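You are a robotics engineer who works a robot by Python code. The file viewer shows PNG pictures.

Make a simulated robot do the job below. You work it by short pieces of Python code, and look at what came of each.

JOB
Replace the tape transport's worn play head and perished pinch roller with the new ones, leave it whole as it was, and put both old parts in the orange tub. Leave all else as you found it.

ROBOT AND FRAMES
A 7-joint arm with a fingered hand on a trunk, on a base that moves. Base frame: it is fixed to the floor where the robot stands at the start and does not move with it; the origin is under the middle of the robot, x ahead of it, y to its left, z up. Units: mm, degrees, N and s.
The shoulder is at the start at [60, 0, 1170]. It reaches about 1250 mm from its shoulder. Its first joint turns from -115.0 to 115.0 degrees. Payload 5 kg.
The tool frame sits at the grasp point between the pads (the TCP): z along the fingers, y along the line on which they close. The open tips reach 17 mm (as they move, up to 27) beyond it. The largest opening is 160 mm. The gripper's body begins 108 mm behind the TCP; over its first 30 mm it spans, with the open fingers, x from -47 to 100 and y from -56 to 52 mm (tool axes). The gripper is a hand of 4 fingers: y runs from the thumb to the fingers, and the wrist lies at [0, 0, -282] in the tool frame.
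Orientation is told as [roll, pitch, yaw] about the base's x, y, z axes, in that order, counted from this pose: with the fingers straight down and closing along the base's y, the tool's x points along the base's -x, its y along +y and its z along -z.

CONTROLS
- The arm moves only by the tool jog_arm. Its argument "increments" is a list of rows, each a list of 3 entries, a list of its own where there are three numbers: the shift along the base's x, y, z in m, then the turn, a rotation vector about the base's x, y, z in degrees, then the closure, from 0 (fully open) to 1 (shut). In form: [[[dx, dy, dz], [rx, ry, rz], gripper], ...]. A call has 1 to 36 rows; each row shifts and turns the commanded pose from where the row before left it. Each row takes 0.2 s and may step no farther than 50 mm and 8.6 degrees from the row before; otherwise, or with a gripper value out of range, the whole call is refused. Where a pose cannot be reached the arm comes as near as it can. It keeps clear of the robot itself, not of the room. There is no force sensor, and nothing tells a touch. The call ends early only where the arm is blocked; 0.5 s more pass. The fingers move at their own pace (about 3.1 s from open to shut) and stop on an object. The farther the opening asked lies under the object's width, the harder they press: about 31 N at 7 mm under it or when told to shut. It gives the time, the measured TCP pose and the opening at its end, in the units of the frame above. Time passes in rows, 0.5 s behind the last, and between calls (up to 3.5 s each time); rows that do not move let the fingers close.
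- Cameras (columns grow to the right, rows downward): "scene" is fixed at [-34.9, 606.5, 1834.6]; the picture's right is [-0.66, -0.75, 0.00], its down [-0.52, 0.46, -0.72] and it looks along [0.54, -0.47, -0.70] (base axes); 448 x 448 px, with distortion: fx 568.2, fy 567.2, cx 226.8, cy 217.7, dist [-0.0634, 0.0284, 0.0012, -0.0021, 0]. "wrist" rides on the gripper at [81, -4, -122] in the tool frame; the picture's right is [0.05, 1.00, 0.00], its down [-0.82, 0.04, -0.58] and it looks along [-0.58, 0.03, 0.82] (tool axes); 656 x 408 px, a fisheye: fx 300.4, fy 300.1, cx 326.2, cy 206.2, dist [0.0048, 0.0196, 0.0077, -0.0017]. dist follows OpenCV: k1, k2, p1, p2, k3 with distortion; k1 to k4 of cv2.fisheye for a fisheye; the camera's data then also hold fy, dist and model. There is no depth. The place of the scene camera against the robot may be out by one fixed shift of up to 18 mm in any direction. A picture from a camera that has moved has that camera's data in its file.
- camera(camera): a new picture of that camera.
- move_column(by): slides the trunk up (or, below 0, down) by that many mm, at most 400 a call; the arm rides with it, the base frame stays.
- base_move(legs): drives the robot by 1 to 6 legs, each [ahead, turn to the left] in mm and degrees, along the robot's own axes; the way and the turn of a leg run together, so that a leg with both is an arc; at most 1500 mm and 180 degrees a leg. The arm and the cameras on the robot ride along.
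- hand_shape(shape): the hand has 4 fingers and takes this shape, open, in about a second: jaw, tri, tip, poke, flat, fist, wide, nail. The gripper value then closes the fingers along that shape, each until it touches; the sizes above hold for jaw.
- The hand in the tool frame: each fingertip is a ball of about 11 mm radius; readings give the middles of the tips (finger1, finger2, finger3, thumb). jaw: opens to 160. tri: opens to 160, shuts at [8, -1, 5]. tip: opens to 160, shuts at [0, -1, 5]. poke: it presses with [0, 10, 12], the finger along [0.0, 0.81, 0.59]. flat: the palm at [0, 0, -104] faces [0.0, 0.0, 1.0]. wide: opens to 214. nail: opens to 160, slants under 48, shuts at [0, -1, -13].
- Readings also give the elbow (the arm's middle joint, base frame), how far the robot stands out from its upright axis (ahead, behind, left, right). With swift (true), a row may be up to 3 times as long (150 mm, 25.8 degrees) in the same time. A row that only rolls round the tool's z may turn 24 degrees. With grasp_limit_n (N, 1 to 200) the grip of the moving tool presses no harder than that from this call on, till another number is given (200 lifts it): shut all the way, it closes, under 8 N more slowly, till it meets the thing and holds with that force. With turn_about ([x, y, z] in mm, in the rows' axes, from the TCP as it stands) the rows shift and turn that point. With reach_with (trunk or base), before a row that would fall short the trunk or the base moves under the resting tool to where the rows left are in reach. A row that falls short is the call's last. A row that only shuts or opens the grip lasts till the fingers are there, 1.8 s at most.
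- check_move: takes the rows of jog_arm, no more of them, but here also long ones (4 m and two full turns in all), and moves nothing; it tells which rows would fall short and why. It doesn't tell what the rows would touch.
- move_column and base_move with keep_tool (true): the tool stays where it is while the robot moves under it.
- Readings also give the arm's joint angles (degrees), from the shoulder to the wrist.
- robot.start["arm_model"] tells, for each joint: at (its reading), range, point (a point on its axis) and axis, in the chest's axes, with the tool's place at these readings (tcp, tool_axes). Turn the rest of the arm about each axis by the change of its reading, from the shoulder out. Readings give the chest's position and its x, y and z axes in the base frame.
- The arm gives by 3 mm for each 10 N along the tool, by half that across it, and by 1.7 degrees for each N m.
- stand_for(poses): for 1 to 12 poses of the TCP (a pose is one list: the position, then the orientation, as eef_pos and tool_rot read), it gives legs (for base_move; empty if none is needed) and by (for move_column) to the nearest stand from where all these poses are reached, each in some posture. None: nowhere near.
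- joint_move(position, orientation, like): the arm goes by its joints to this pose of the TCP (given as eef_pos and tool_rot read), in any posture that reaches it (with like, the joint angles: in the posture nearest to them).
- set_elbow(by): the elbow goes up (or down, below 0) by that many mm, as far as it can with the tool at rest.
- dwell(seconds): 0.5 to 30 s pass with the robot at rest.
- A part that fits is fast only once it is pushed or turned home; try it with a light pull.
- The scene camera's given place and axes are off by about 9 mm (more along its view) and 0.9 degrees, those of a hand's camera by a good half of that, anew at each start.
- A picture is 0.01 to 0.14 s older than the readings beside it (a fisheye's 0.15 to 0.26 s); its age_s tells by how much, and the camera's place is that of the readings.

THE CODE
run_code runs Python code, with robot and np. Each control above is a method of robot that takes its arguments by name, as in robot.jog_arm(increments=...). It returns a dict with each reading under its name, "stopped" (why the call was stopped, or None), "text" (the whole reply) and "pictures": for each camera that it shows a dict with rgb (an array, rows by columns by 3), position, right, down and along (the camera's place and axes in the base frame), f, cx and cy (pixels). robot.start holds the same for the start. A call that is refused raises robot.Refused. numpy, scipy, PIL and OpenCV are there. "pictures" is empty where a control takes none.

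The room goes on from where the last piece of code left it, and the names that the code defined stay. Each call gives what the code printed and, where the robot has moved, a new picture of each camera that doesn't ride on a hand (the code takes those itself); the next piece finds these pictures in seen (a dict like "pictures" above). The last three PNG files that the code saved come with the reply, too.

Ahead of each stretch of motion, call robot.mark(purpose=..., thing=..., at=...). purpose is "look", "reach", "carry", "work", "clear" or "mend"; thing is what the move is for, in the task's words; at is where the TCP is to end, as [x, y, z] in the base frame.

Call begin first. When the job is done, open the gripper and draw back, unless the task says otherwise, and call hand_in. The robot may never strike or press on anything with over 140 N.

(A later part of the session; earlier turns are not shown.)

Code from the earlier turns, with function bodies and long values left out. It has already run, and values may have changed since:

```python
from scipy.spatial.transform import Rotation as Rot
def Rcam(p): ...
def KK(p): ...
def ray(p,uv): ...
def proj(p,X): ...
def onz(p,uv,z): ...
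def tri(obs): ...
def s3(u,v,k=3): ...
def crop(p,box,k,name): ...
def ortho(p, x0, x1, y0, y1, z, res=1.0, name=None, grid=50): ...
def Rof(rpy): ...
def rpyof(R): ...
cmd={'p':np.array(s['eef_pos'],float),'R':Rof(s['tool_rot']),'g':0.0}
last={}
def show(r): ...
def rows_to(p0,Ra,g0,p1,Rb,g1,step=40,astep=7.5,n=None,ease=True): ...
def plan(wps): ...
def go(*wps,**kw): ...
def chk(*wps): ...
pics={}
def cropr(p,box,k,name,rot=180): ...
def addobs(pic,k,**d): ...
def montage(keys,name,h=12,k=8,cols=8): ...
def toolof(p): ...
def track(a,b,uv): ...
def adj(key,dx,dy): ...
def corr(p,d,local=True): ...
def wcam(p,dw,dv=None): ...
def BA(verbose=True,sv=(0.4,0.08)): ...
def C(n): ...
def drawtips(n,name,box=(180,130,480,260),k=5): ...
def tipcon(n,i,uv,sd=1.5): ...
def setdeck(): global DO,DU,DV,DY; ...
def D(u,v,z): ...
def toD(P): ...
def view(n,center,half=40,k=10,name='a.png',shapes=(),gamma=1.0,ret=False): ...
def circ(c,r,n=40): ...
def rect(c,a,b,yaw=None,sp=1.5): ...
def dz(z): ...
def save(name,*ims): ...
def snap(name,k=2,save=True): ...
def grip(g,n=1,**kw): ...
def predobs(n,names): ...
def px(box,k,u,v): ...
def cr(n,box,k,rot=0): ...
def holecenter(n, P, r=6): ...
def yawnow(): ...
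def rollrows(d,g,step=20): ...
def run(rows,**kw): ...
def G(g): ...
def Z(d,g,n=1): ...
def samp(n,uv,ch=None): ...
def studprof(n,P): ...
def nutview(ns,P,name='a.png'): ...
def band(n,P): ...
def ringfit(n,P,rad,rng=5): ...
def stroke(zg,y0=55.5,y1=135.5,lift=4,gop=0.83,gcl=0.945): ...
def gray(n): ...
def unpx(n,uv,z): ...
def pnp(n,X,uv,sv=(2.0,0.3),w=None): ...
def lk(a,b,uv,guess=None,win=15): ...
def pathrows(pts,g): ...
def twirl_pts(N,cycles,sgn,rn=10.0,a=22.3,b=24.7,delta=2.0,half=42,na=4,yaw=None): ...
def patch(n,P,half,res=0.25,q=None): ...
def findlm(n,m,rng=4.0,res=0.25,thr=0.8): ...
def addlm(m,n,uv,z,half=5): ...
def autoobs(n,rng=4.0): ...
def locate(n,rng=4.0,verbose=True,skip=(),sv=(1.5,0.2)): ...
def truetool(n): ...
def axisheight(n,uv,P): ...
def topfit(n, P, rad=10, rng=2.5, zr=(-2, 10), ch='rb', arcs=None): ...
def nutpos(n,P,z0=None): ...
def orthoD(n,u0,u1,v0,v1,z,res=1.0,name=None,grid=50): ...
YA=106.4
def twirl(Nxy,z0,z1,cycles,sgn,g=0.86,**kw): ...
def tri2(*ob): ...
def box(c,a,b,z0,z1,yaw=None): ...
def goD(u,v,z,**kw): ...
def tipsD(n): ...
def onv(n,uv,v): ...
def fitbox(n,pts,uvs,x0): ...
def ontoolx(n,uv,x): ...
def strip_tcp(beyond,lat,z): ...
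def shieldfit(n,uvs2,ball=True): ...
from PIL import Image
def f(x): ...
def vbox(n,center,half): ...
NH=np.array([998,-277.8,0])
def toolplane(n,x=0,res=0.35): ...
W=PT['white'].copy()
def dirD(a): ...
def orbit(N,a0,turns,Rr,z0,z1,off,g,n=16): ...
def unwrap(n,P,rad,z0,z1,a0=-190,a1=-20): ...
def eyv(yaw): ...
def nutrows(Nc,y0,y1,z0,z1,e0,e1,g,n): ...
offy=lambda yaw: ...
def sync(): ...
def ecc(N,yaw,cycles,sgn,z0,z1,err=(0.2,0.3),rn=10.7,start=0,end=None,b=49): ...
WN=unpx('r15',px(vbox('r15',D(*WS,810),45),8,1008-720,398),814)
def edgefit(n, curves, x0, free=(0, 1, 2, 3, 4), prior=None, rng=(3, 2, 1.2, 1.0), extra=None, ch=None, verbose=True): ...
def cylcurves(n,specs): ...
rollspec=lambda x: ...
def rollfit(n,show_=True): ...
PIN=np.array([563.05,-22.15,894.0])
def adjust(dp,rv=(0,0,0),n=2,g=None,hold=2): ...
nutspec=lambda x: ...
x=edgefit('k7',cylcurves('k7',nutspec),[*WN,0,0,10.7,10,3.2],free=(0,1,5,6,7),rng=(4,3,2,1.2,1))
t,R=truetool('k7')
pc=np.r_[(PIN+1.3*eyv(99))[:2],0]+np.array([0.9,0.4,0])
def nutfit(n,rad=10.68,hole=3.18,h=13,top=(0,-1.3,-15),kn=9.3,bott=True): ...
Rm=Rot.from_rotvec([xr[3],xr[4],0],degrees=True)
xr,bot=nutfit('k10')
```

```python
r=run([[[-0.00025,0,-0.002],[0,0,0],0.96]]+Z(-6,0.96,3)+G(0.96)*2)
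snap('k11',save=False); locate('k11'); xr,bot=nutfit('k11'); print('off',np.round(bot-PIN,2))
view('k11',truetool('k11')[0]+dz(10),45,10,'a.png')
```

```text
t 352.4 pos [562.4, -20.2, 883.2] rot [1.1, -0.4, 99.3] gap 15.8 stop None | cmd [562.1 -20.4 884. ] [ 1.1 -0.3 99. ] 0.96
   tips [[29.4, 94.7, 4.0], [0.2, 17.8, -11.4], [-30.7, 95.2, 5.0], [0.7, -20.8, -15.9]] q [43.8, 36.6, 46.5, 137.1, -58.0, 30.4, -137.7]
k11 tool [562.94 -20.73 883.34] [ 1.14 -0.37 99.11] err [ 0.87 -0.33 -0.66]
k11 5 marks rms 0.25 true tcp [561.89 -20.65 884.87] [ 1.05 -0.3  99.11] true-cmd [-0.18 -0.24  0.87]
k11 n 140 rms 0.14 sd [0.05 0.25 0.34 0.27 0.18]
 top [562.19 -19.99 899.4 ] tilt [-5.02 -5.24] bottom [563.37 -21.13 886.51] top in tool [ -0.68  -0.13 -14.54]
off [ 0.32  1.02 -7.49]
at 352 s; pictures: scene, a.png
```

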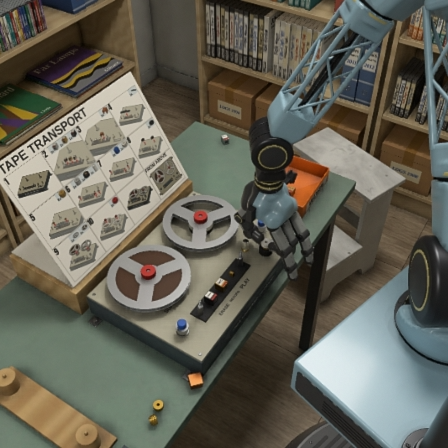

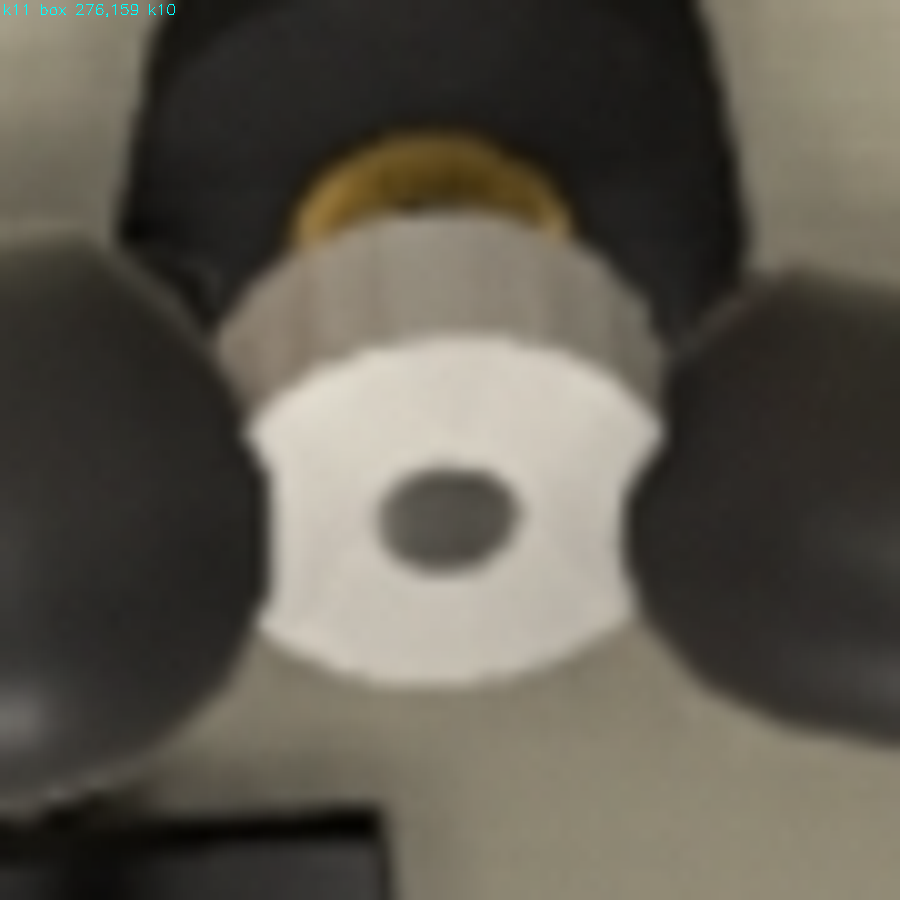

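```python
r=run([[[0.0004,-0.0005,-0.0018],[0,0,0],0.96]]*2+G(0.96)*2)
snap('k12',save=False); locate('k12'); xr,bot=nutfit('k12'); print('off',np.round(bot-PIN,2)); print(topfit('k12',W,10.7))
view('k12',truetool('k12')[0]+dz(10),45,10,'a.png',shapes=[circ(PIN,2.05),circ(PIN+dz(2.3),10.68)])
```

```text
t 353.3 pos [562.1, -22.3, 881.2] rot [1.2, -0.4, 99.1] gap 14.5 stop None | cmd [562.9 -21.4 880.4] [ 1.1 -0.3 99. ] 0.96
   tips [[29.4, 94.7, 4.0], [0.3, 17.5, -11.9], [-29.9, 94.9, 3.6], [-0.4, -18.6, -17.1]] q [43.6, 36.8, 46.0, 137.0, -58.5, 30.1, -137.5]
k12 tool [562.73 -23.45 880.28] [ 1.11 -0.4  99.08] err [-0.14 -2.05 -0.12]
k12 5 marks rms 0.27 true tcp [561.57 -22.11 881.25] [ 1.02 -0.32 99.06] true-cmd [-1.3  -0.71  0.85]
k12 n 130 rms 0.32 sd [0.11 0.55 0.77 0.71 0.5 ]
 top [563.03 -22.92 897.85] tilt [-1.51 -0.51] bottom [563.15 -23.27 884.86] top in tool [  0.94  -1.02 -16.63]
off [ 0.1  -1.12 -9.14]
897.12
at 353 s; pictures: scene, a.png
```

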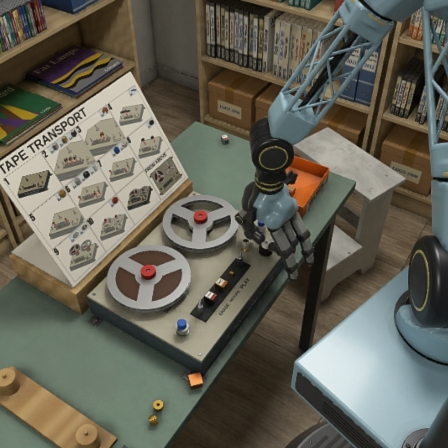

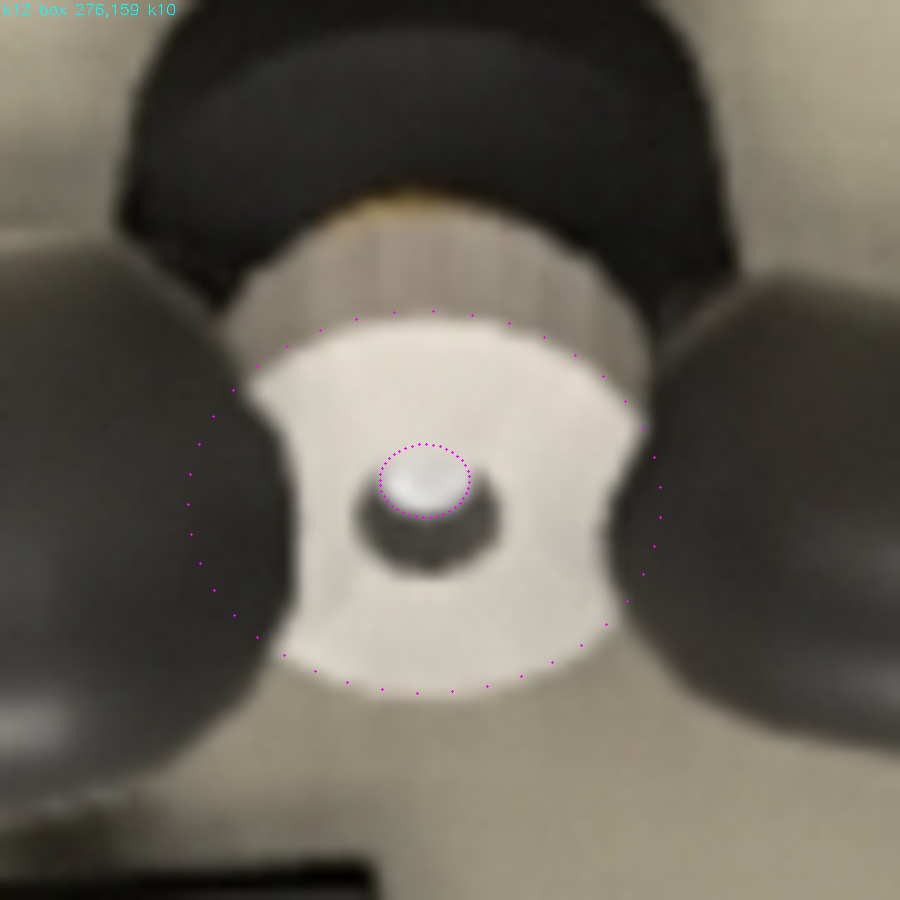

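```python
robot.mark(purpose='work',thing='white nut of the pinch roller',at=[PIN[0],PIN[1],879])
r=run(nutrows(PIN,99,35,879.6,879.0,[-0.7,-0.6],[-1.0,0.3],0.96,8)+G(0.96))
snap('k13',save=False); locate('k13',rng=5); print(topfit('k13',PIN,10.7)); print(tipsD('k13'))
view('k13',truetool('k13')[0]+dz(10),45,10,'a.png',shapes=[circ(PIN,2.05),circ(PIN+dz(2.3),10.68)],gamma=0.7)
```

```text
t 355.3 pos [561.9, -20.4, 881.2] rot [1.1, -0.6, 35.1] gap 15.1 stop None | cmd [563.3 -21.4 879. ] [ 1.1 -0.3 35. ] 0.96
   tips [[29.4, 94.7, 4.0], [0.3, 17.5, -11.9], [-29.9, 94.9, 3.6], [-0.4, -18.6, -17.1]] q [31.7, 31.0, 31.2, 137.6, -43.6, 20.9, -87.5]
k13 tool [562.34 -21.43 880.65] [ 1.05 -0.52 35.19] err [-0.96 -0.05  1.65]
k13 too few marks []
898.35
[[-34.5, -125.0, 892.9], [-22.2, -159.0, 897.4]]
at 355 s; pictures: scene, a.png
```

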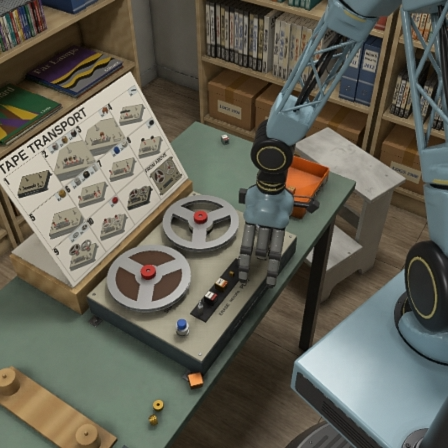

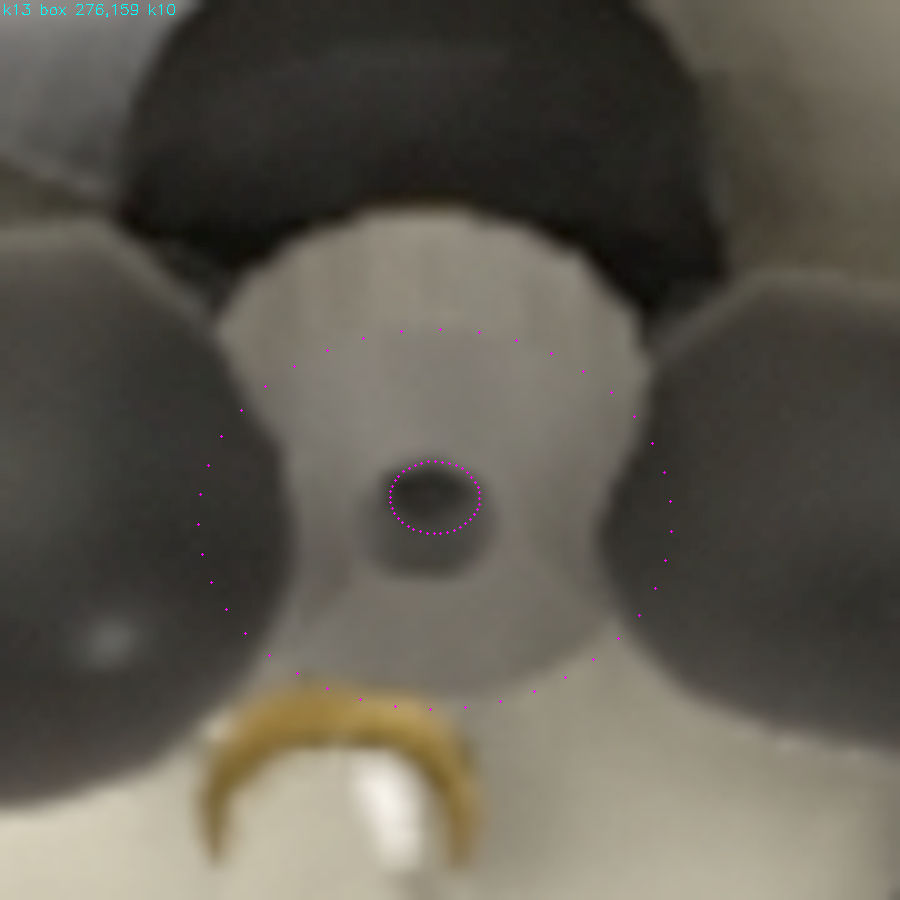

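```python
r=run(G(0.81))
yy=99; th=yy-106.4
st=ecc(PIN,yy,1,-1,0,0,err=(-0.4,-0.5))
r=go(dict(p=np.r_[cmd['p'][:2],899],g=0.79,n=3,ease=False),dict(p=np.r_[(PIN+8*eyv(85))[:2],903],rot=[0,0,85],g=0.76,n=7,ease=False),dict(p=np.r_[(PIN+27*dirD(th)+49*eyv(yy))[:2]+[0.4,0.5],898.0],rot=[0,0,yy],g=0.55,n=5,ease=False))
run(G(0.55))
snap('k14',save=False); locate('k14',rng=5); print(topfit('k14',W,10.7)); print(tipsD('k14'))
view('k14',W-dz(5),45,10,'a.png',shapes=[circ(PIN,2.05),circ(PIN+dz(2.3),10.68)])
```

```text
t 357.0 pos [562.2, -21.7, 878.8] rot [1.1, -0.5, 35.1] gap 30.9 stop None | cmd [563.3 -21.4 879. ] [ 1.1 -0.3 35. ] 0.81
   tips [[30.3, 120.8, -11.5], [-0.4, 25.3, -12.4], [-30.5, 124.5, -15.1], [0.2, -27.5, -14.1]] q [31.5, 31.1, 31.0, 137.6, -43.7, 20.8, -87.3]
t 360.6 pos [540.6, -24.3, 897.9] rot [0.0, -0.2, 99.2] gap 89.4 stop None | cmd [541.7 -25.1 898. ] [ 0.  0. 99.] 0.55
   tips [[29.8, 123.4, -13.1], [0.0, 46.5, 6.2], [-29.4, 124.7, -15.3], [-0.2, -50.4, 4.3]] q [46.3, 32.9, 47.9, 140.7, -58.1, 28.2, -137.5]
t 360.9 pos [540.6, -24.3, 897.9] rot [-0.1, -0.2, 99.0] gap 72.8 stop None | cmd [541.7 -25.1 898. ] [ 0.  0. 99.] 0.55
   tips [[29.8, 123.4, -13.1], [0.0, 46.5, 6.2], [-29.4, 124.7, -15.3], [0.1, -48.8, 3.9]] q [46.3, 32.9, 47.9, 140.7, -58.0, 28.2, -137.5]
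k14 tool [541.18 -25.08 898.08] [-0.12 -0.2  99.15] err [-0.55  0.06  0.08]
k14 6 marks rms 0.16 true tcp [540.63 -24.66 898.43] [-0.15 -0.14 99.15] true-cmd [-1.1   0.47  0.43]
896.82
[[-96.4, -132.4, 892.1], [-1.9, -144.4, 894.7]]
at 361 s; pictures: scene, a.png
```

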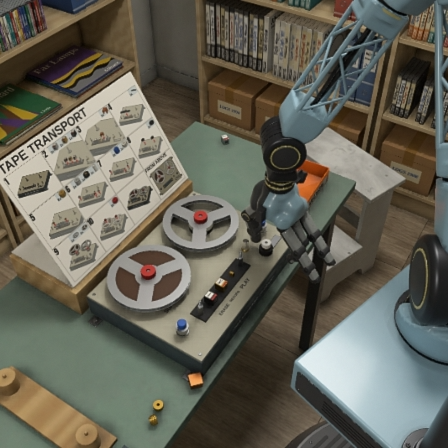

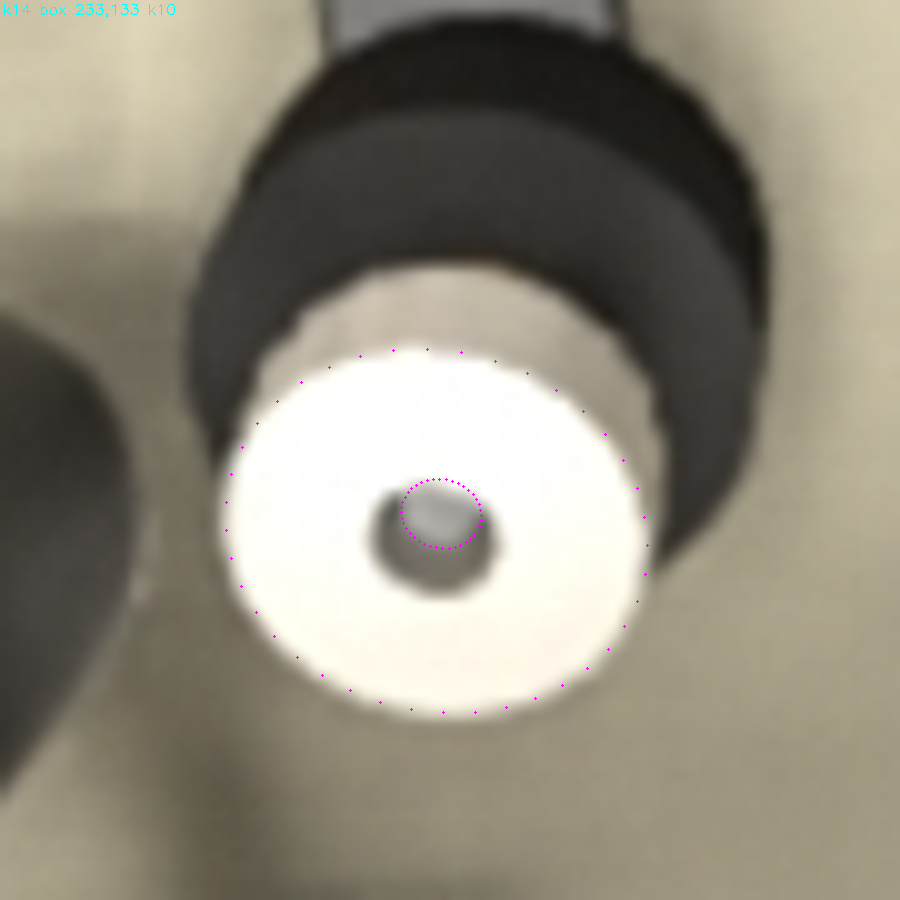

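```python
P_=ecc(PIN,yy,5,-1,896.4,895.2,err=(-0.7,0.2),start=4,end=53)
r=run(pathrows(P_,0.55)+G(0.55)*2)
snap('k15',save=False); locate('k15',rng=5); print(tipsD('k15')); print(topfit('k15',W,10.7))
view('k15',W-dz(5),45,10,'a.png',shapes=[circ(PIN,2.05),circ(PIN-dz(0.4),10.68)])
```

```text
t 363.4 pos [490.5, -45.9, 896.5] rot [0.6, -0.3, 99.1] gap 72.0 stop None | cmd [506.4 -53.3 895.2] [ 0.  0. 99.] 0.55
   tips [[29.8, 123.4, -13.1], [0.0, 46.5, 6.2], [-29.4, 124.7, -15.3], [0.8, -48.7, 4.5]] q [50.4, 30.2, 47.3, 146.6, -61.1, 24.9, -137.2]
k15 tool [491.43 -45.31 895.21] [ 0.65 -0.25 99.02] err [-14.92   8.03   0.01]
k15 6 marks rms 0.18 true tcp [489.56 -45.45 896.13] [ 0.42 -0.15 98.99] true-cmd [-16.79   7.89   0.93]
[[-151.3, -137.9, 890.3], [-57.0, -150.8, 891.3]]
893.17
at 363 s; pictures: scene, a.png
```

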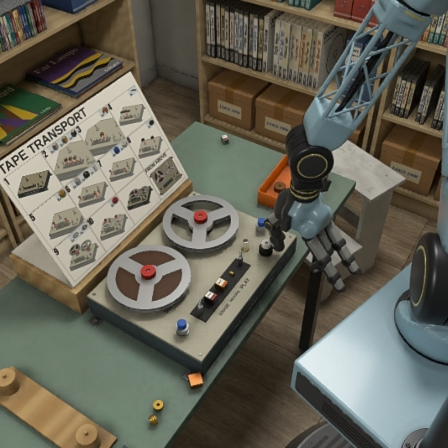

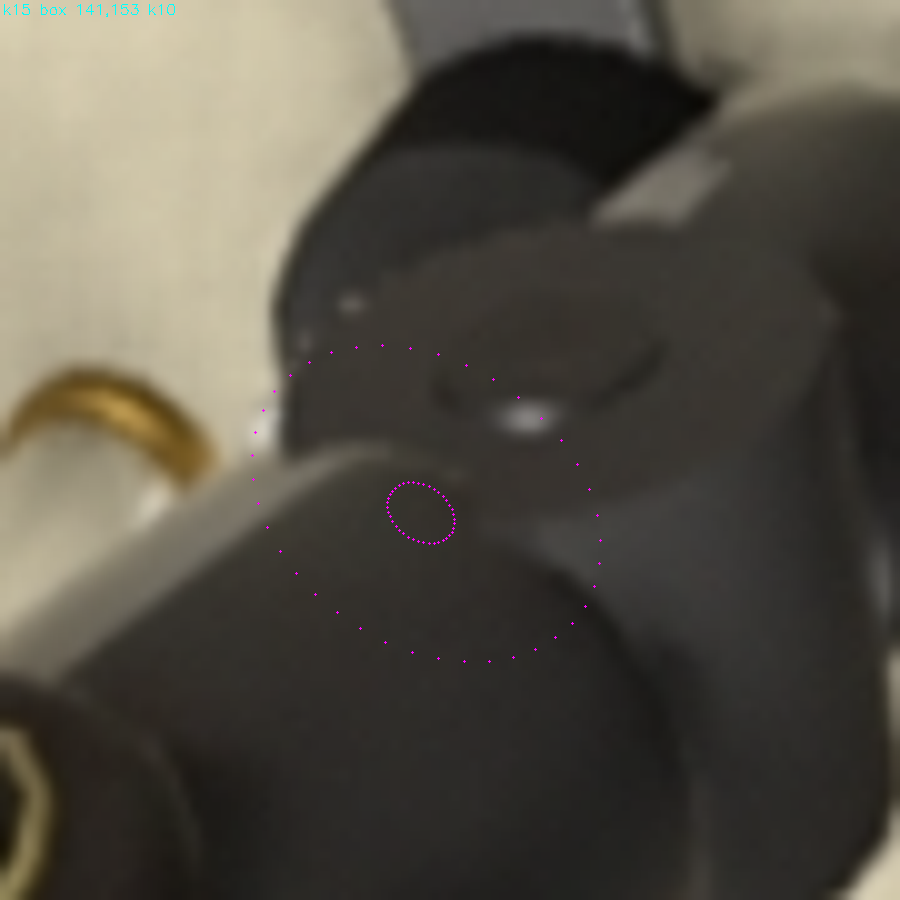

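```python
print(last['text'][-400:])
def run(rows,**kw):
    for i in range(0,len(rows),36):
        r=robot.jog_arm(increments=rows[i:i+36],**kw)
        for dp,rv,g in rows[i:i+36]:
            cmd['p']=cmd['p']+np.array(dp)*1000; cmd['R']=Rot.from_rotvec(rv,degrees=True).as_matrix()@cmd['R']; cmd['g']=g
        if r['stopped'] or 'short' in r['text']: print('STOPPED/SHORT',r['text'][-500:]); break
    show(r); return r
def go(*wps,**kw):
    rows,p,R,g=plan(wps); return run(rows,**kw)
def chkrows(rows):
    t=robot.check_move(increments=rows[:36])['text']; print(t.split('\n')[0]); return 'every row' in t
robot.mark(purpose='mend',thing='white nut of the pinch roller',at=[490.5,-45.9,896.5])
r=robot.move_column(by=-170,keep_tool=True); print(r['text']); show(r)
p,R=sync()
```

```text
he arm can: row 1 (row 1: joint 4 at its end (1 is at the shoulder); short by 7.0 mm and 0.0 degrees)
joints allow a turn about the tool's z of: [360.0, -50.0]
trunk travel left (down, up): [-526.0, 464.0]
robot x, y, heading: [74.3, 0.1, 0.3]
stands out: [508.0, 310.0, 350.0, 350.0]
chest position: [74.9, 0.9, 1173.1]
chest axes: [[1.0, 0.004, 0.0], [-0.004, 1.0, -0.0002], [-0.0001, 0.0002, 1.0]]
t: 367.6
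eef_pos: [490.2, -44.7, 896.4]
tool_rot: [0.6, -0.2, 99.0]
finger_gap: 72.0
shape: nail
fingertips: [[29.8, 123.4, -13.1], [0.0, 46.5, 6.2], [-29.4, 124.7, -15.3], [0.8, -48.7, 4.5]]
joint angles: [98.2, 18.7, 99.4, 141.2, -26.0, 45.7, -168.1]
elbow: [157.9, -159.1, 1475.7]
trunk travel left (down, up): [-356.0, 634.0]
robot x, y, heading: [74.3, 0.1, 0.3]
stands out: [508.0, 310.0, 350.0, 350.0]
chest position: [75.7, 1.1, 1001.1]
chest axes: [[1.0, 0.004, 0.0], [-0.004, 1.0, 0.0], [0.0, 0.0, 1.0]]
t 367.6 pos [490.2, -44.7, 896.4] rot [0.6, -0.2, 99.0] gap 72.0 stop None | cmd [506.4 -53.3 895.2] [ 0.  0. 99.] 0.55
   tips [[29.8, 123.4, -13.1], [0.0, 46.5, 6.2], [-29.4, 124.7, -15.3], [0.8, -48.7, 4.5]] q [98.2, 18.7, 99.4, 141.2, -26.0, 45.7, -168.1]
sync [489.9 -45.6 895.7] was [506.4 -53.3 895.2] [[0.2, -0.7, 0.0], [0.1, -0.2, 0.0], [-0.3, 0.1, -0.4], [-0.0, 0.7, 0.3]]
at 368 s; pictures: scene
```

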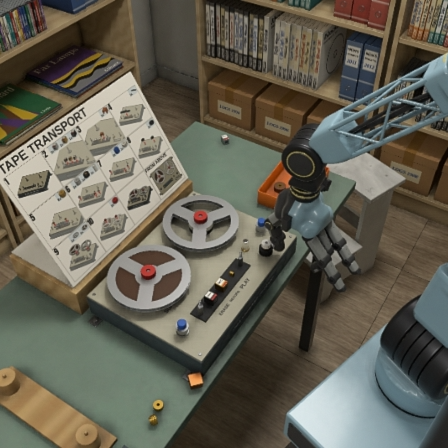

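```python
cmd['p']=p; cmd['R']=Rof([0.5,-0.2,99.0])
snap('k16',save=False); locate('k16',rng=5); print(tipsD('k16'))
P_=ecc(PIN,yy,5,-1,896.0,895.0,err=(-0.5,0.2),start=10,end=53)
rows=pathrows(P_,0.55); rows[0][1]=[0.1,-0.5,0]
chkrows(rows)
chk(dict(p=PIN+dz(5),rot=[0,0,99]),dict(p=PIN-dz(15)),dict(rot=[0,0,30]))
chk(goD(0,-41,930,rot=[0,0,YA]),goD(0,-41,866))
chk(goD(-61,189,900,rot=[0,0,130]),goD(-61,189,810,rot=[0,0,155]))
chk(goD(0,-78,930,rot=[0,0,YA]),goD(0,-78,895,rot=[0,0,135]))
chk(dict(p=NH+dz(900),rot=[2,0,74]),dict(p=NH+dz(802)))
```

```text
k16 tool [491.13 -46.52 897.07] [ 0.68 -0.22 99.12] err [ 1.26 -0.94  1.38]
k16 6 marks rms 0.14 true tcp [489.65 -46.35 896.79] [ 0.57 -0.14 99.13] true-cmd [-0.22 -0.78  1.11]
[[-151.5, -138.9, 891.1], [-57.1, -151.6, 891.8]]
every row is in reach
14 every row is in reach
fingertips at the last pose, as now bent (base frame): [[475.0, 69.0, 892.0], [540.0, 17.0, 873.0], [526.0, 101.0, 894.0], [588.0, -65.0, 875.0]]
7 would fall short: row 6, 7 (row 6: the arm would meet the robot's body; short by 8.0 mm and 0.0 degrees; another posture of the arm reaches the last pose; with reach_with the robot looks for a place from which the rows are in reach)
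fingertips at the last pose, as now bent (base frame): [[452.0, 19.0, 879.0], [517.0, 70.0, 860.0], [433.0, 76.0, 881.0], [609.0, 96.0, 862.0]]
15 would fall short: row 8, 9, 10, 11, 12, 13, 14, 15 (row 8: the arm would meet the robot's body; short by 32.0 mm and 3.0 degrees; another posture of the arm reaches the last pose; with reach_with the robot looks for a place from which the rows are in reach)
fingertips at the last pose, as now bent (base frame): [[414.0, 162.0, 823.0], [419.0, 245.0, 804.0], [358.0, 186.0, 825.0], [459.0, 331.0, 806.0]]
10 every row is in reach
fingertips at the last pose, as now bent (base frame): [[506.0, -61.0, 908.0], [539.0, 14.0, 889.0], [462.0, -20.0, 910.0], [607.0, 82.0, 891.0]]
19 would fall short: row 10, 11, 12, 13, 14, 15 (row 10: the arm would meet the robot's body; short by 31.0 mm and 1.0 degrees; another posture of the arm reaches the last pose; with reach_with the robot looks for a place from which the rows are in reach)
fingertips at the last pose, as now bent (base frame): [[872.0, -273.0, 819.0], [954.0, -265.0, 798.0], [887.0, -215.0, 821.0], [1045.0, -292.0, 796.0]]
at 368 s; pictures: scene
```

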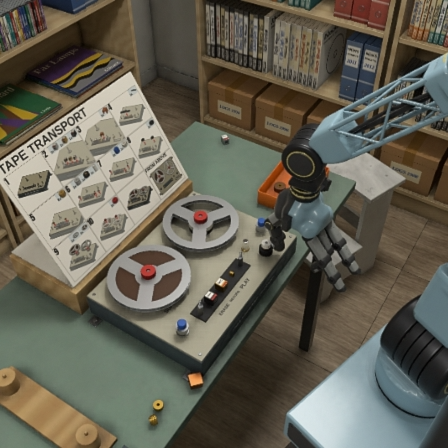

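```python
robot.mark(purpose='work',thing='white nut of the pinch roller',at=[503,-8,895])
P_=ecc(PIN,yy,6,-1,895.7,894.6,err=(-0.3,-0.4),start=10,end=56)
rows=pathrows(P_,0.55); rows[0][1]=[0.1,-0.5,0]
r=run(rows+G(0.55)*2)
snap('k17',save=False); locate('k17',rng=5); print(tipsD('k17')); print(topfit('k17',W,10.7))
view('k17',W-dz(5),45,10,'a.png',shapes=[circ(PIN,2.05),circ(PIN-dz(0.4),10.68)])
```

```text
t 378.0 pos [498.5, -11.4, 897.4] rot [0.0, 0.0, 99.0] gap 72.1 stop None | cmd [499.3 -10.  894.6] [-0.  -0.2 99. ] 0.55
   tips [[29.8, 123.4, -13.1], [0.0, 46.5, 6.2], [-29.4, 124.7, -15.3], [0.1, -48.2, 4.0]] q [87.0, 31.1, 99.9, 140.9, -39.7, 52.4, -147.3]
k17 tool [499.61 -11.96 897.33] [-0.14 -0.1  99.04] err [ 0.36 -2.    2.73]
k17 8 marks rms 0.13 true tcp [499.11 -11.6  897.52] [-0.02  0.09 99.07] true-cmd [-0.14 -1.64  2.92]
[[-132.6, -108.2, 891.3], [-38.6, -120.2, 893.5]]
893.67
at 378 s; pictures: scene, a.png
```

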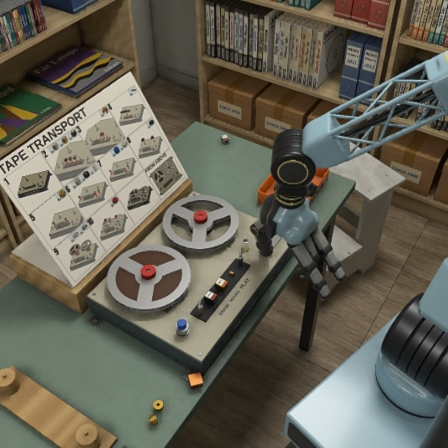

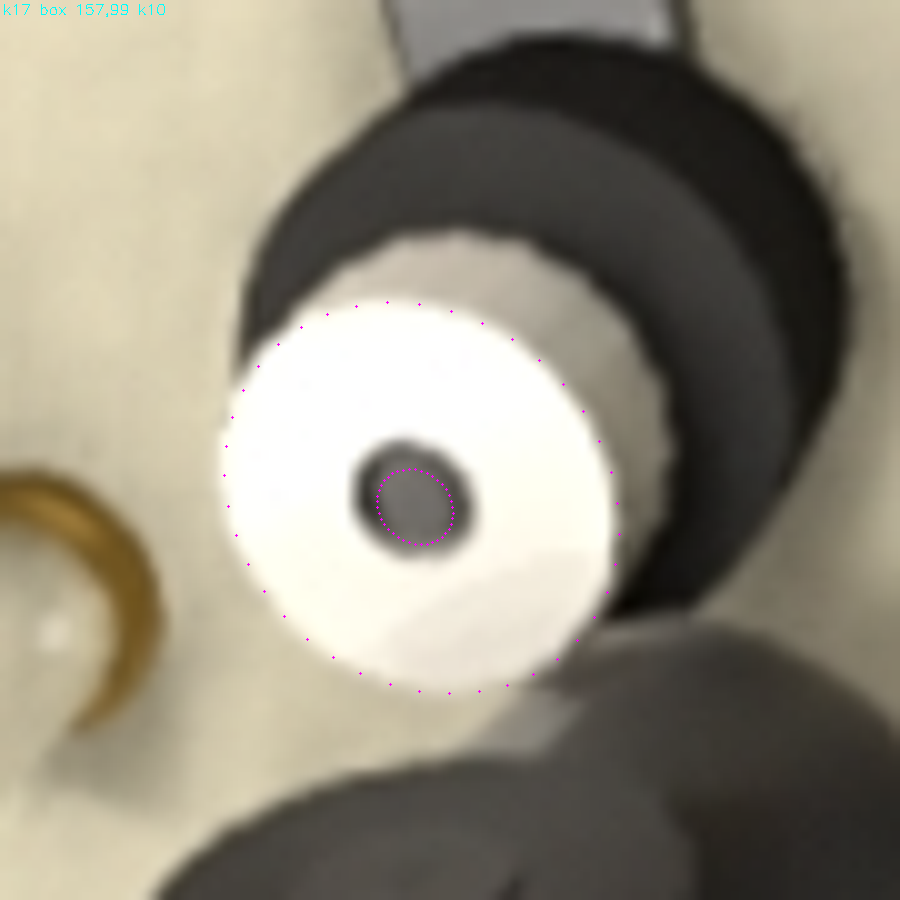

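```python
P_=ecc(PIN,yy,1,-1,892.8,892.6,err=(-0.2,-1.0),start=1,end=8)
r=run(pathrows(P_+[np.r_[(PIN+26*dirD(th-95)+49*eyv(yy))[:2]+[0.2,1.0],897]],0.55))
pc=np.r_[(PIN+1.3*eyv(99))[:2],0]+np.array([0.2,1.0,0])
r=go(dict(p=cmd['p']+dz(15),g=0.79,gnow=True,n=3,ease=False),dict(p=pc+dz(899),n=4),dict(p=pc+dz(879),g=0.81,n=4)); run(G(0.81))
snap('k18',save=False); locate('k18',rng=5); print(tipsD('k18'),toD(PIN)); print(topfit('k18',W,10.7))
view('k18',W-dz(5),50,9,'a.png',shapes=[circ(PIN,2.05),circ(PIN-dz(0.4),10.68)])
```

```text
STOPPED/SHORT ], [-0.2, -62.8, 3.5]]
joint angles: [83.7, 33.8, 96.1, 138.1, -41.4, 53.8, -153.1]
elbow: [206.8, -266.9, 1418.7]
joints allow a turn about the tool's z of: [280.0, -50.0]
trunk travel left (down, up): [-356.0, 634.0]
robot x, y, heading: [74.5, 0.1, 0.3]
stands out: [542.0, 310.0, 350.0, 355.0]
chest position: [75.5, 1.0, 1000.1]
chest axes: [[1.0, 0.0038, 0.0005], [-0.0038, 1.0, -0.0001], [-0.0005, 0.0001, 1.0]]
stopped in row 7: the arm was blocked; the commanded pose is now the measured one
t 379.7 pos [521.2, -17.7, 895.8] rot [-0.2, -1.3, 104.3] gap 83.7 stop stopped in row 7: the arm was blocked; the commanded pose is now the measured one | cmd [516.6 -54.8 897. ] [-0.  -0.2 99. ] 0.55
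   tips [[29.8, 123.4, -13.1], [0.0, 46.5, 6.2], [-29.4, 124.7, -15.3], [-0.2, -62.8, 3.5]] q [83.7, 33.8, 96.1, 138.1, -41.4, 53.8, -153.1]
t 383.0 pos [563.6, 17.4, 879.0] rot [-1.3, -1.0, 103.9] gap 73.3 stop None | cmd [562.  -21.4 879. ] [-0.  -0.2 99. ] 0.81
   tips [[29.7, 121.6, -12.5], [-0.2, 26.3, -10.8], [-29.9, 123.6, -14.4], [0.2, -51.5, 5.2]] q [70.3, 32.9, 86.1, 134.3, -43.0, 50.6, -148.6]
t 384.0 pos [566.0, 18.6, 880.8] rot [-1.4, -1.0, 103.9] gap 69.0 stop None | cmd [562.  -21.4 879. ] [-0.  -0.2 99. ] 0.81
   tips [[29.1, 113.1, -5.5], [0.2, 10.2, -18.6], [-30.2, 116.0, -8.5], [0.1, -49.6, 5.1]] q [70.3, 32.9, 86.1, 134.2, -43.0, 50.6, -148.6]
k18 tool [565.93  16.36 880.56] [ -1.3   -1.14 103.88] err [ 3.97 37.71  1.56]
k18 7 marks rms 0.17 true tcp [565.58  17.28 879.99] [ -1.52  -1.06 103.92] true-cmd [ 3.62 38.63  0.99]
[[-25.2, -105.0, 898.3], [35.1, -107.1, 876.2]] [ -28.04909983 -142.0855079   894.        ]
893.82
at 385 s; pictures: scene, a.png
```

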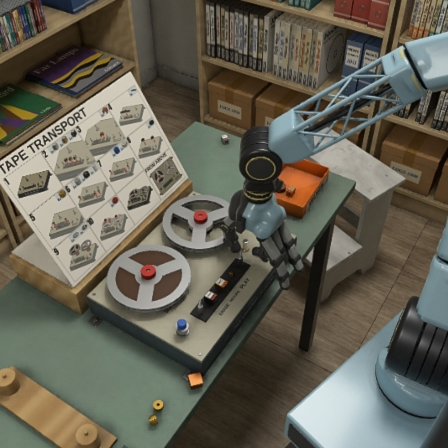

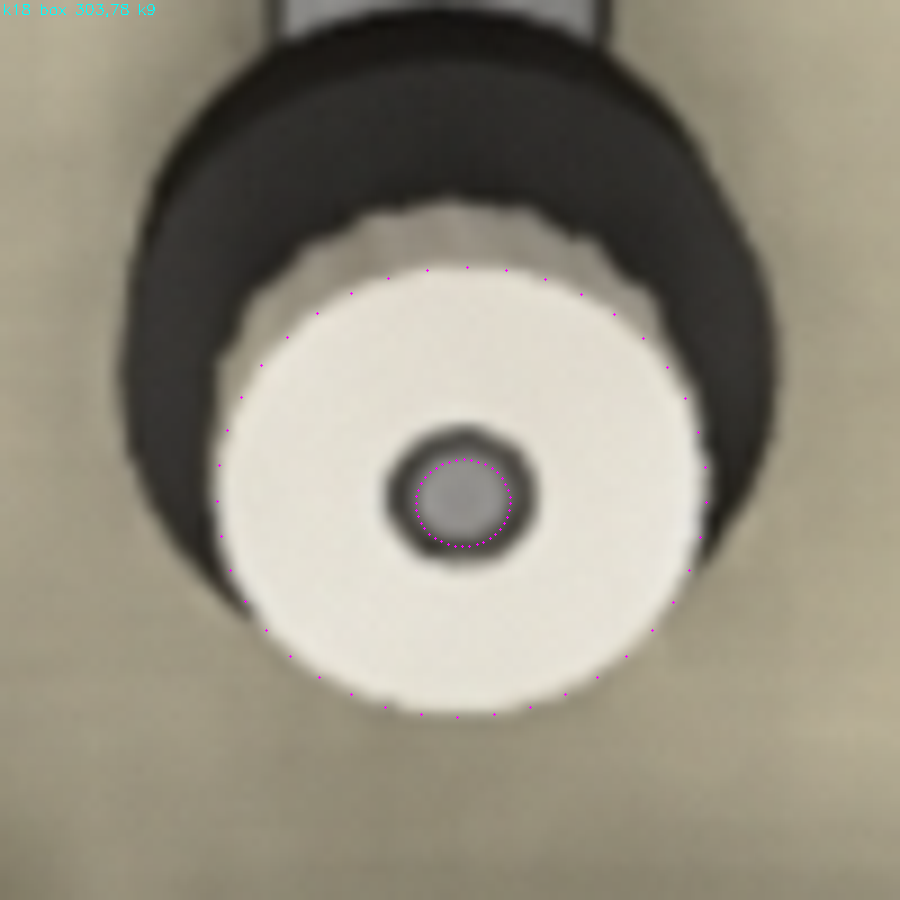

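```python
class Halt(Exception): pass
def run(rows,**kw):
    for i in range(0,len(rows),36):
        r=robot.jog_arm(increments=rows[i:i+36],**kw)
        for dp,rv,g in rows[i:i+36]:
            cmd['p']=cmd['p']+np.array(dp)*1000; cmd['R']=Rot.from_rotvec(rv,degrees=True).as_matrix()@cmd['R']; cmd['g']=g
        if r['stopped'] or 'short' in r['text']:
            show(r); print(r['text']); raise Halt('arm stopped or fell short')
    show(r); return r
Image.fromarray(pics['k18']['rgb']).resize((1312,816),Image.BICUBIC).save('a.png')
pics['S11']=dict(seen['scene'])
view('S11',D(10,-107,885),35,14,'b.png',gamma=0.7)
print(last['text'])
```

```text
t: 384.0
eef_pos: [566.0, 18.6, 880.8]
tool_rot: [-1.4, -1.0, 103.9]
finger_gap: 69.0
shape: nail
fingertips: [[29.1, 113.1, -5.5], [0.2, 10.2, -18.6], [-30.2, 116.0, -8.5], [0.1, -49.6, 5.1]]
joint angles: [70.3, 32.9, 86.1, 134.2, -43.0, 50.6, -148.6]
elbow: [268.6, -241.6, 1419.1]
joints allow a turn about the tool's z of: [60.0, -50.0]
trunk travel left (down, up): [-356.0, 634.0]
robot x, y, heading: [74.0, 0.1, 0.5]
stands out: [581.0, 310.0, 350.0, 350.0]
chest position: [73.8, 0.5, 1000.2]
chest axes: [[1.0, 0.0072, 0.0004], [-0.0072, 1.0, 0.0001], [-0.0004, -0.0001, 1.0]]
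at 385 s; pictures: a.png, b.png
```

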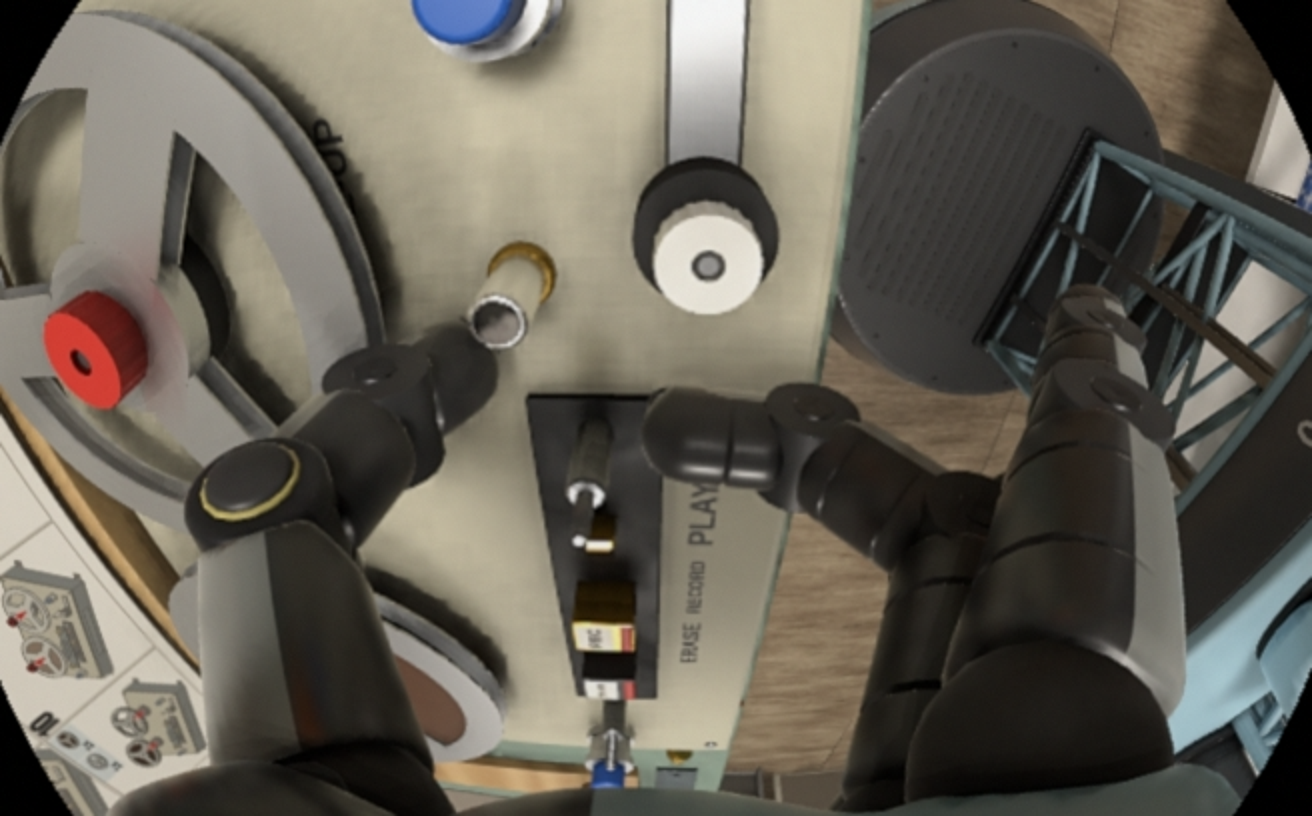

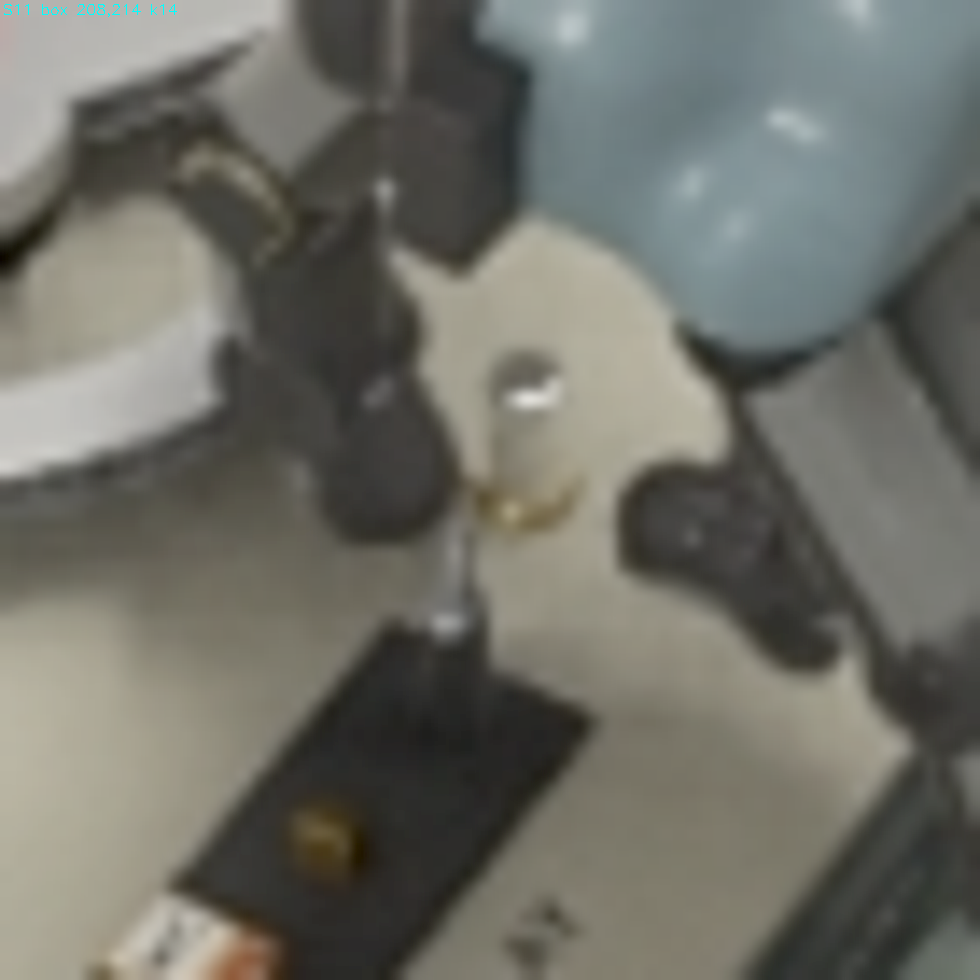

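```python
p,R=sync(); cmd['p']=p; cmd['R']=Rof([-1.35,-1.05,103.9])
robot.mark(purpose='mend',thing='white nut of the pinch roller',at=[PIN[0],PIN[1],900])
pc=np.r_[(PIN+1.3*eyv(99))[:2],0]
r=go(dict(p=cmd['p']+dz(34),n=3,ease=False),dict(p=pc+dz(912),rot=[0,0,99],n=4),dict(p=pc+dz(898),n=2)); run(G(0.81))
snap('k19'); locate('k19',rng=5); print(tipsD('k19'),toD(PIN)); print(topfit('k19',W,10.7))
pics['S12']=dict(seen['scene'])
a=orthoD('w3',40,240,-230,-20,888,0.4,grid=0); b=orthoD('k19',40,240,-230,-20,888,0.4,grid=0)
Image.fromarray(np.hstack([a,b])).save('a.png')
```

```text
sync [573.2  18.3 872.8] was [562.  -21.4 879. ] [[3.7, 0.2, -1.0], [-6.0, -1.3, 3.9], [14.8, 4.4, -7.0], [-12.5, -3.2, 4.1]]
t 390.0 pos [555.0, -25.4, 901.5] rot [0.9, -0.2, 98.9] gap 75.0 stop None | cmd [561.8 -22.4 898. ] [ 0.  0. 99.] 0.81
   tips [[28.9, 119.6, -11.0], [-0.1, 21.8, -12.7], [-30.7, 122.2, -14.0], [-0.4, -59.9, 3.0]] q [78.3, 31.9, 90.1, 133.1, -39.7, 55.4, -150.9]
t 391.0 pos [555.1, -25.1, 901.6] rot [0.9, -0.2, 98.9] gap 70.9 stop None | cmd [561.8 -22.4 898. ] [ 0.  0. 99.] 0.81
   tips [[29.5, 123.5, -12.8], [0.0, 25.8, -11.7], [-30.0, 124.4, -14.8], [-0.2, -58.5, 4.2]] q [78.2, 31.8, 90.1, 133.0, -39.6, 55.4, -150.8]
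k19 tool [555.44 -24.35 902.92] [ 0.95 -0.16 98.93] err [-6.32 -2.    4.92]
k19 8 marks rms 0.17 true tcp [554.32 -24.6  903.55] [ 0.96 -0.01 98.91] true-cmd [-7.45 -2.25  5.55]
[[-62.5, -138.7, 915.7], [20.8, -149.3, 898.4]] [ -28.04909983 -142.0855079   894.        ]
894.27
at 392 s; pictures: scene, k19.png, a.png
```

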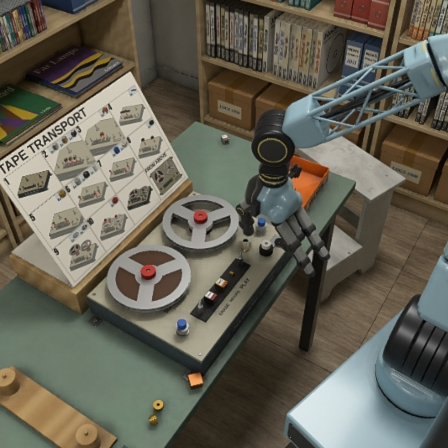

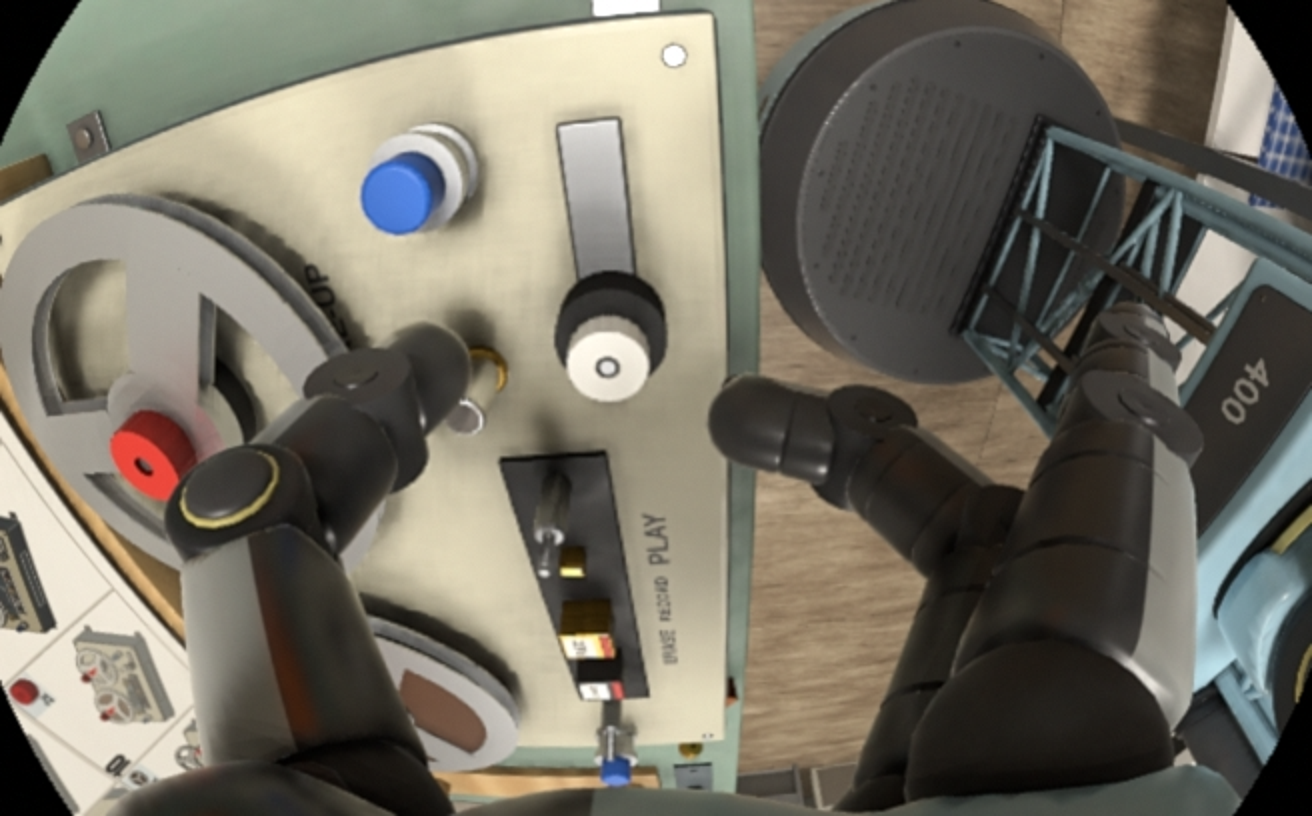

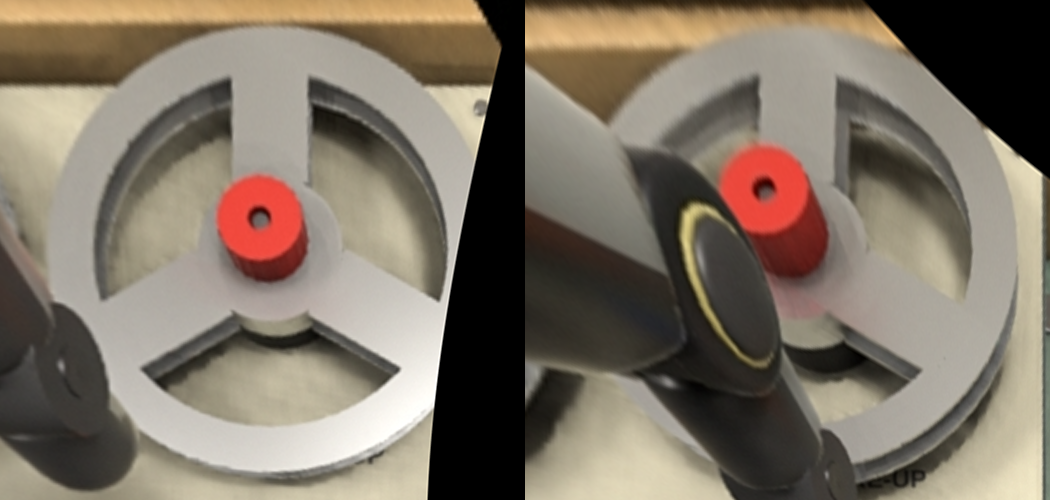

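```python
cmd['p']=np.array([554.8,-24.6,902.3]); cmd['R']=Rof([0.9,-0.15,98.9])
r=go(dict(p=pc+dz(910),rot=[0,0,99],g=0.72,gnow=True,n=3)); r=run(G(0.72))
```

```text
t 395.1 pos [561.4, -21.8, 910.8] rot [0.2, 0.1, 98.8] gap 74.0 stop None | cmd [561.8 -22.4 910. ] [ 0.  0. 99.] 0.72
   tips [[29.5, 124.2, -14.5], [0.2, 32.3, -12.2], [-29.8, 121.9, -12.1], [0.6, -52.3, 4.2]] q [78.3, 31.5, 90.8, 132.3, -39.5, 55.6, -150.8]
t 396.1 pos [561.4, -21.9, 910.7] rot [0.2, 0.1, 98.8] gap 67.6 stop None | cmd [561.8 -22.4 910. ] [ 0.  0. 99.] 0.72
   tips [[30.0, 116.2, -7.6], [-0.4, 16.3, -18.5], [-29.9, 112.4, -4.1], [-0.4, -48.5, 5.2]] q [78.3, 31.5, 90.8, 132.3, -39.5, 55.6, -150.8]
at 396 s; pictures: scene
```

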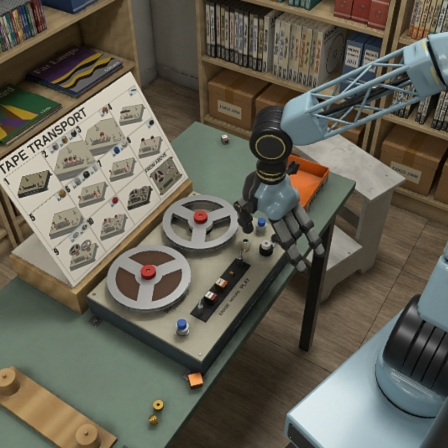

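```python
r=run(G(0.45))
r=run(G(0.81)+G(0.81))
```

```text
t 399.2 pos [561.4, -21.9, 910.7] rot [0.2, 0.1, 98.8] gap 86.8 stop None | cmd [561.8 -22.4 910. ] [ 0.  0. 99.] 0.45
   tips [[30.3, 125.1, -15.7], [0.1, 54.5, 6.8], [-30.0, 124.7, -15.4], [1.1, -56.3, 3.9]] q [78.3, 31.5, 90.8, 132.3, -39.5, 55.6, -150.8]
t 401.2 pos [561.3, -21.9, 910.7] rot [0.2, 0.1, 98.8] gap 31.3 stop None | cmd [561.8 -22.4 910. ] [ 0.  0. 99.] 0.81
   tips [[30.4, 119.3, -10.7], [-0.2, 25.0, -11.3], [-29.8, 120.4, -10.6], [0.1, -29.2, -13.9]] q [78.3, 31.5, 90.8, 132.3, -39.5, 55.6, -150.8]
at 401 s; pictures: scene
```

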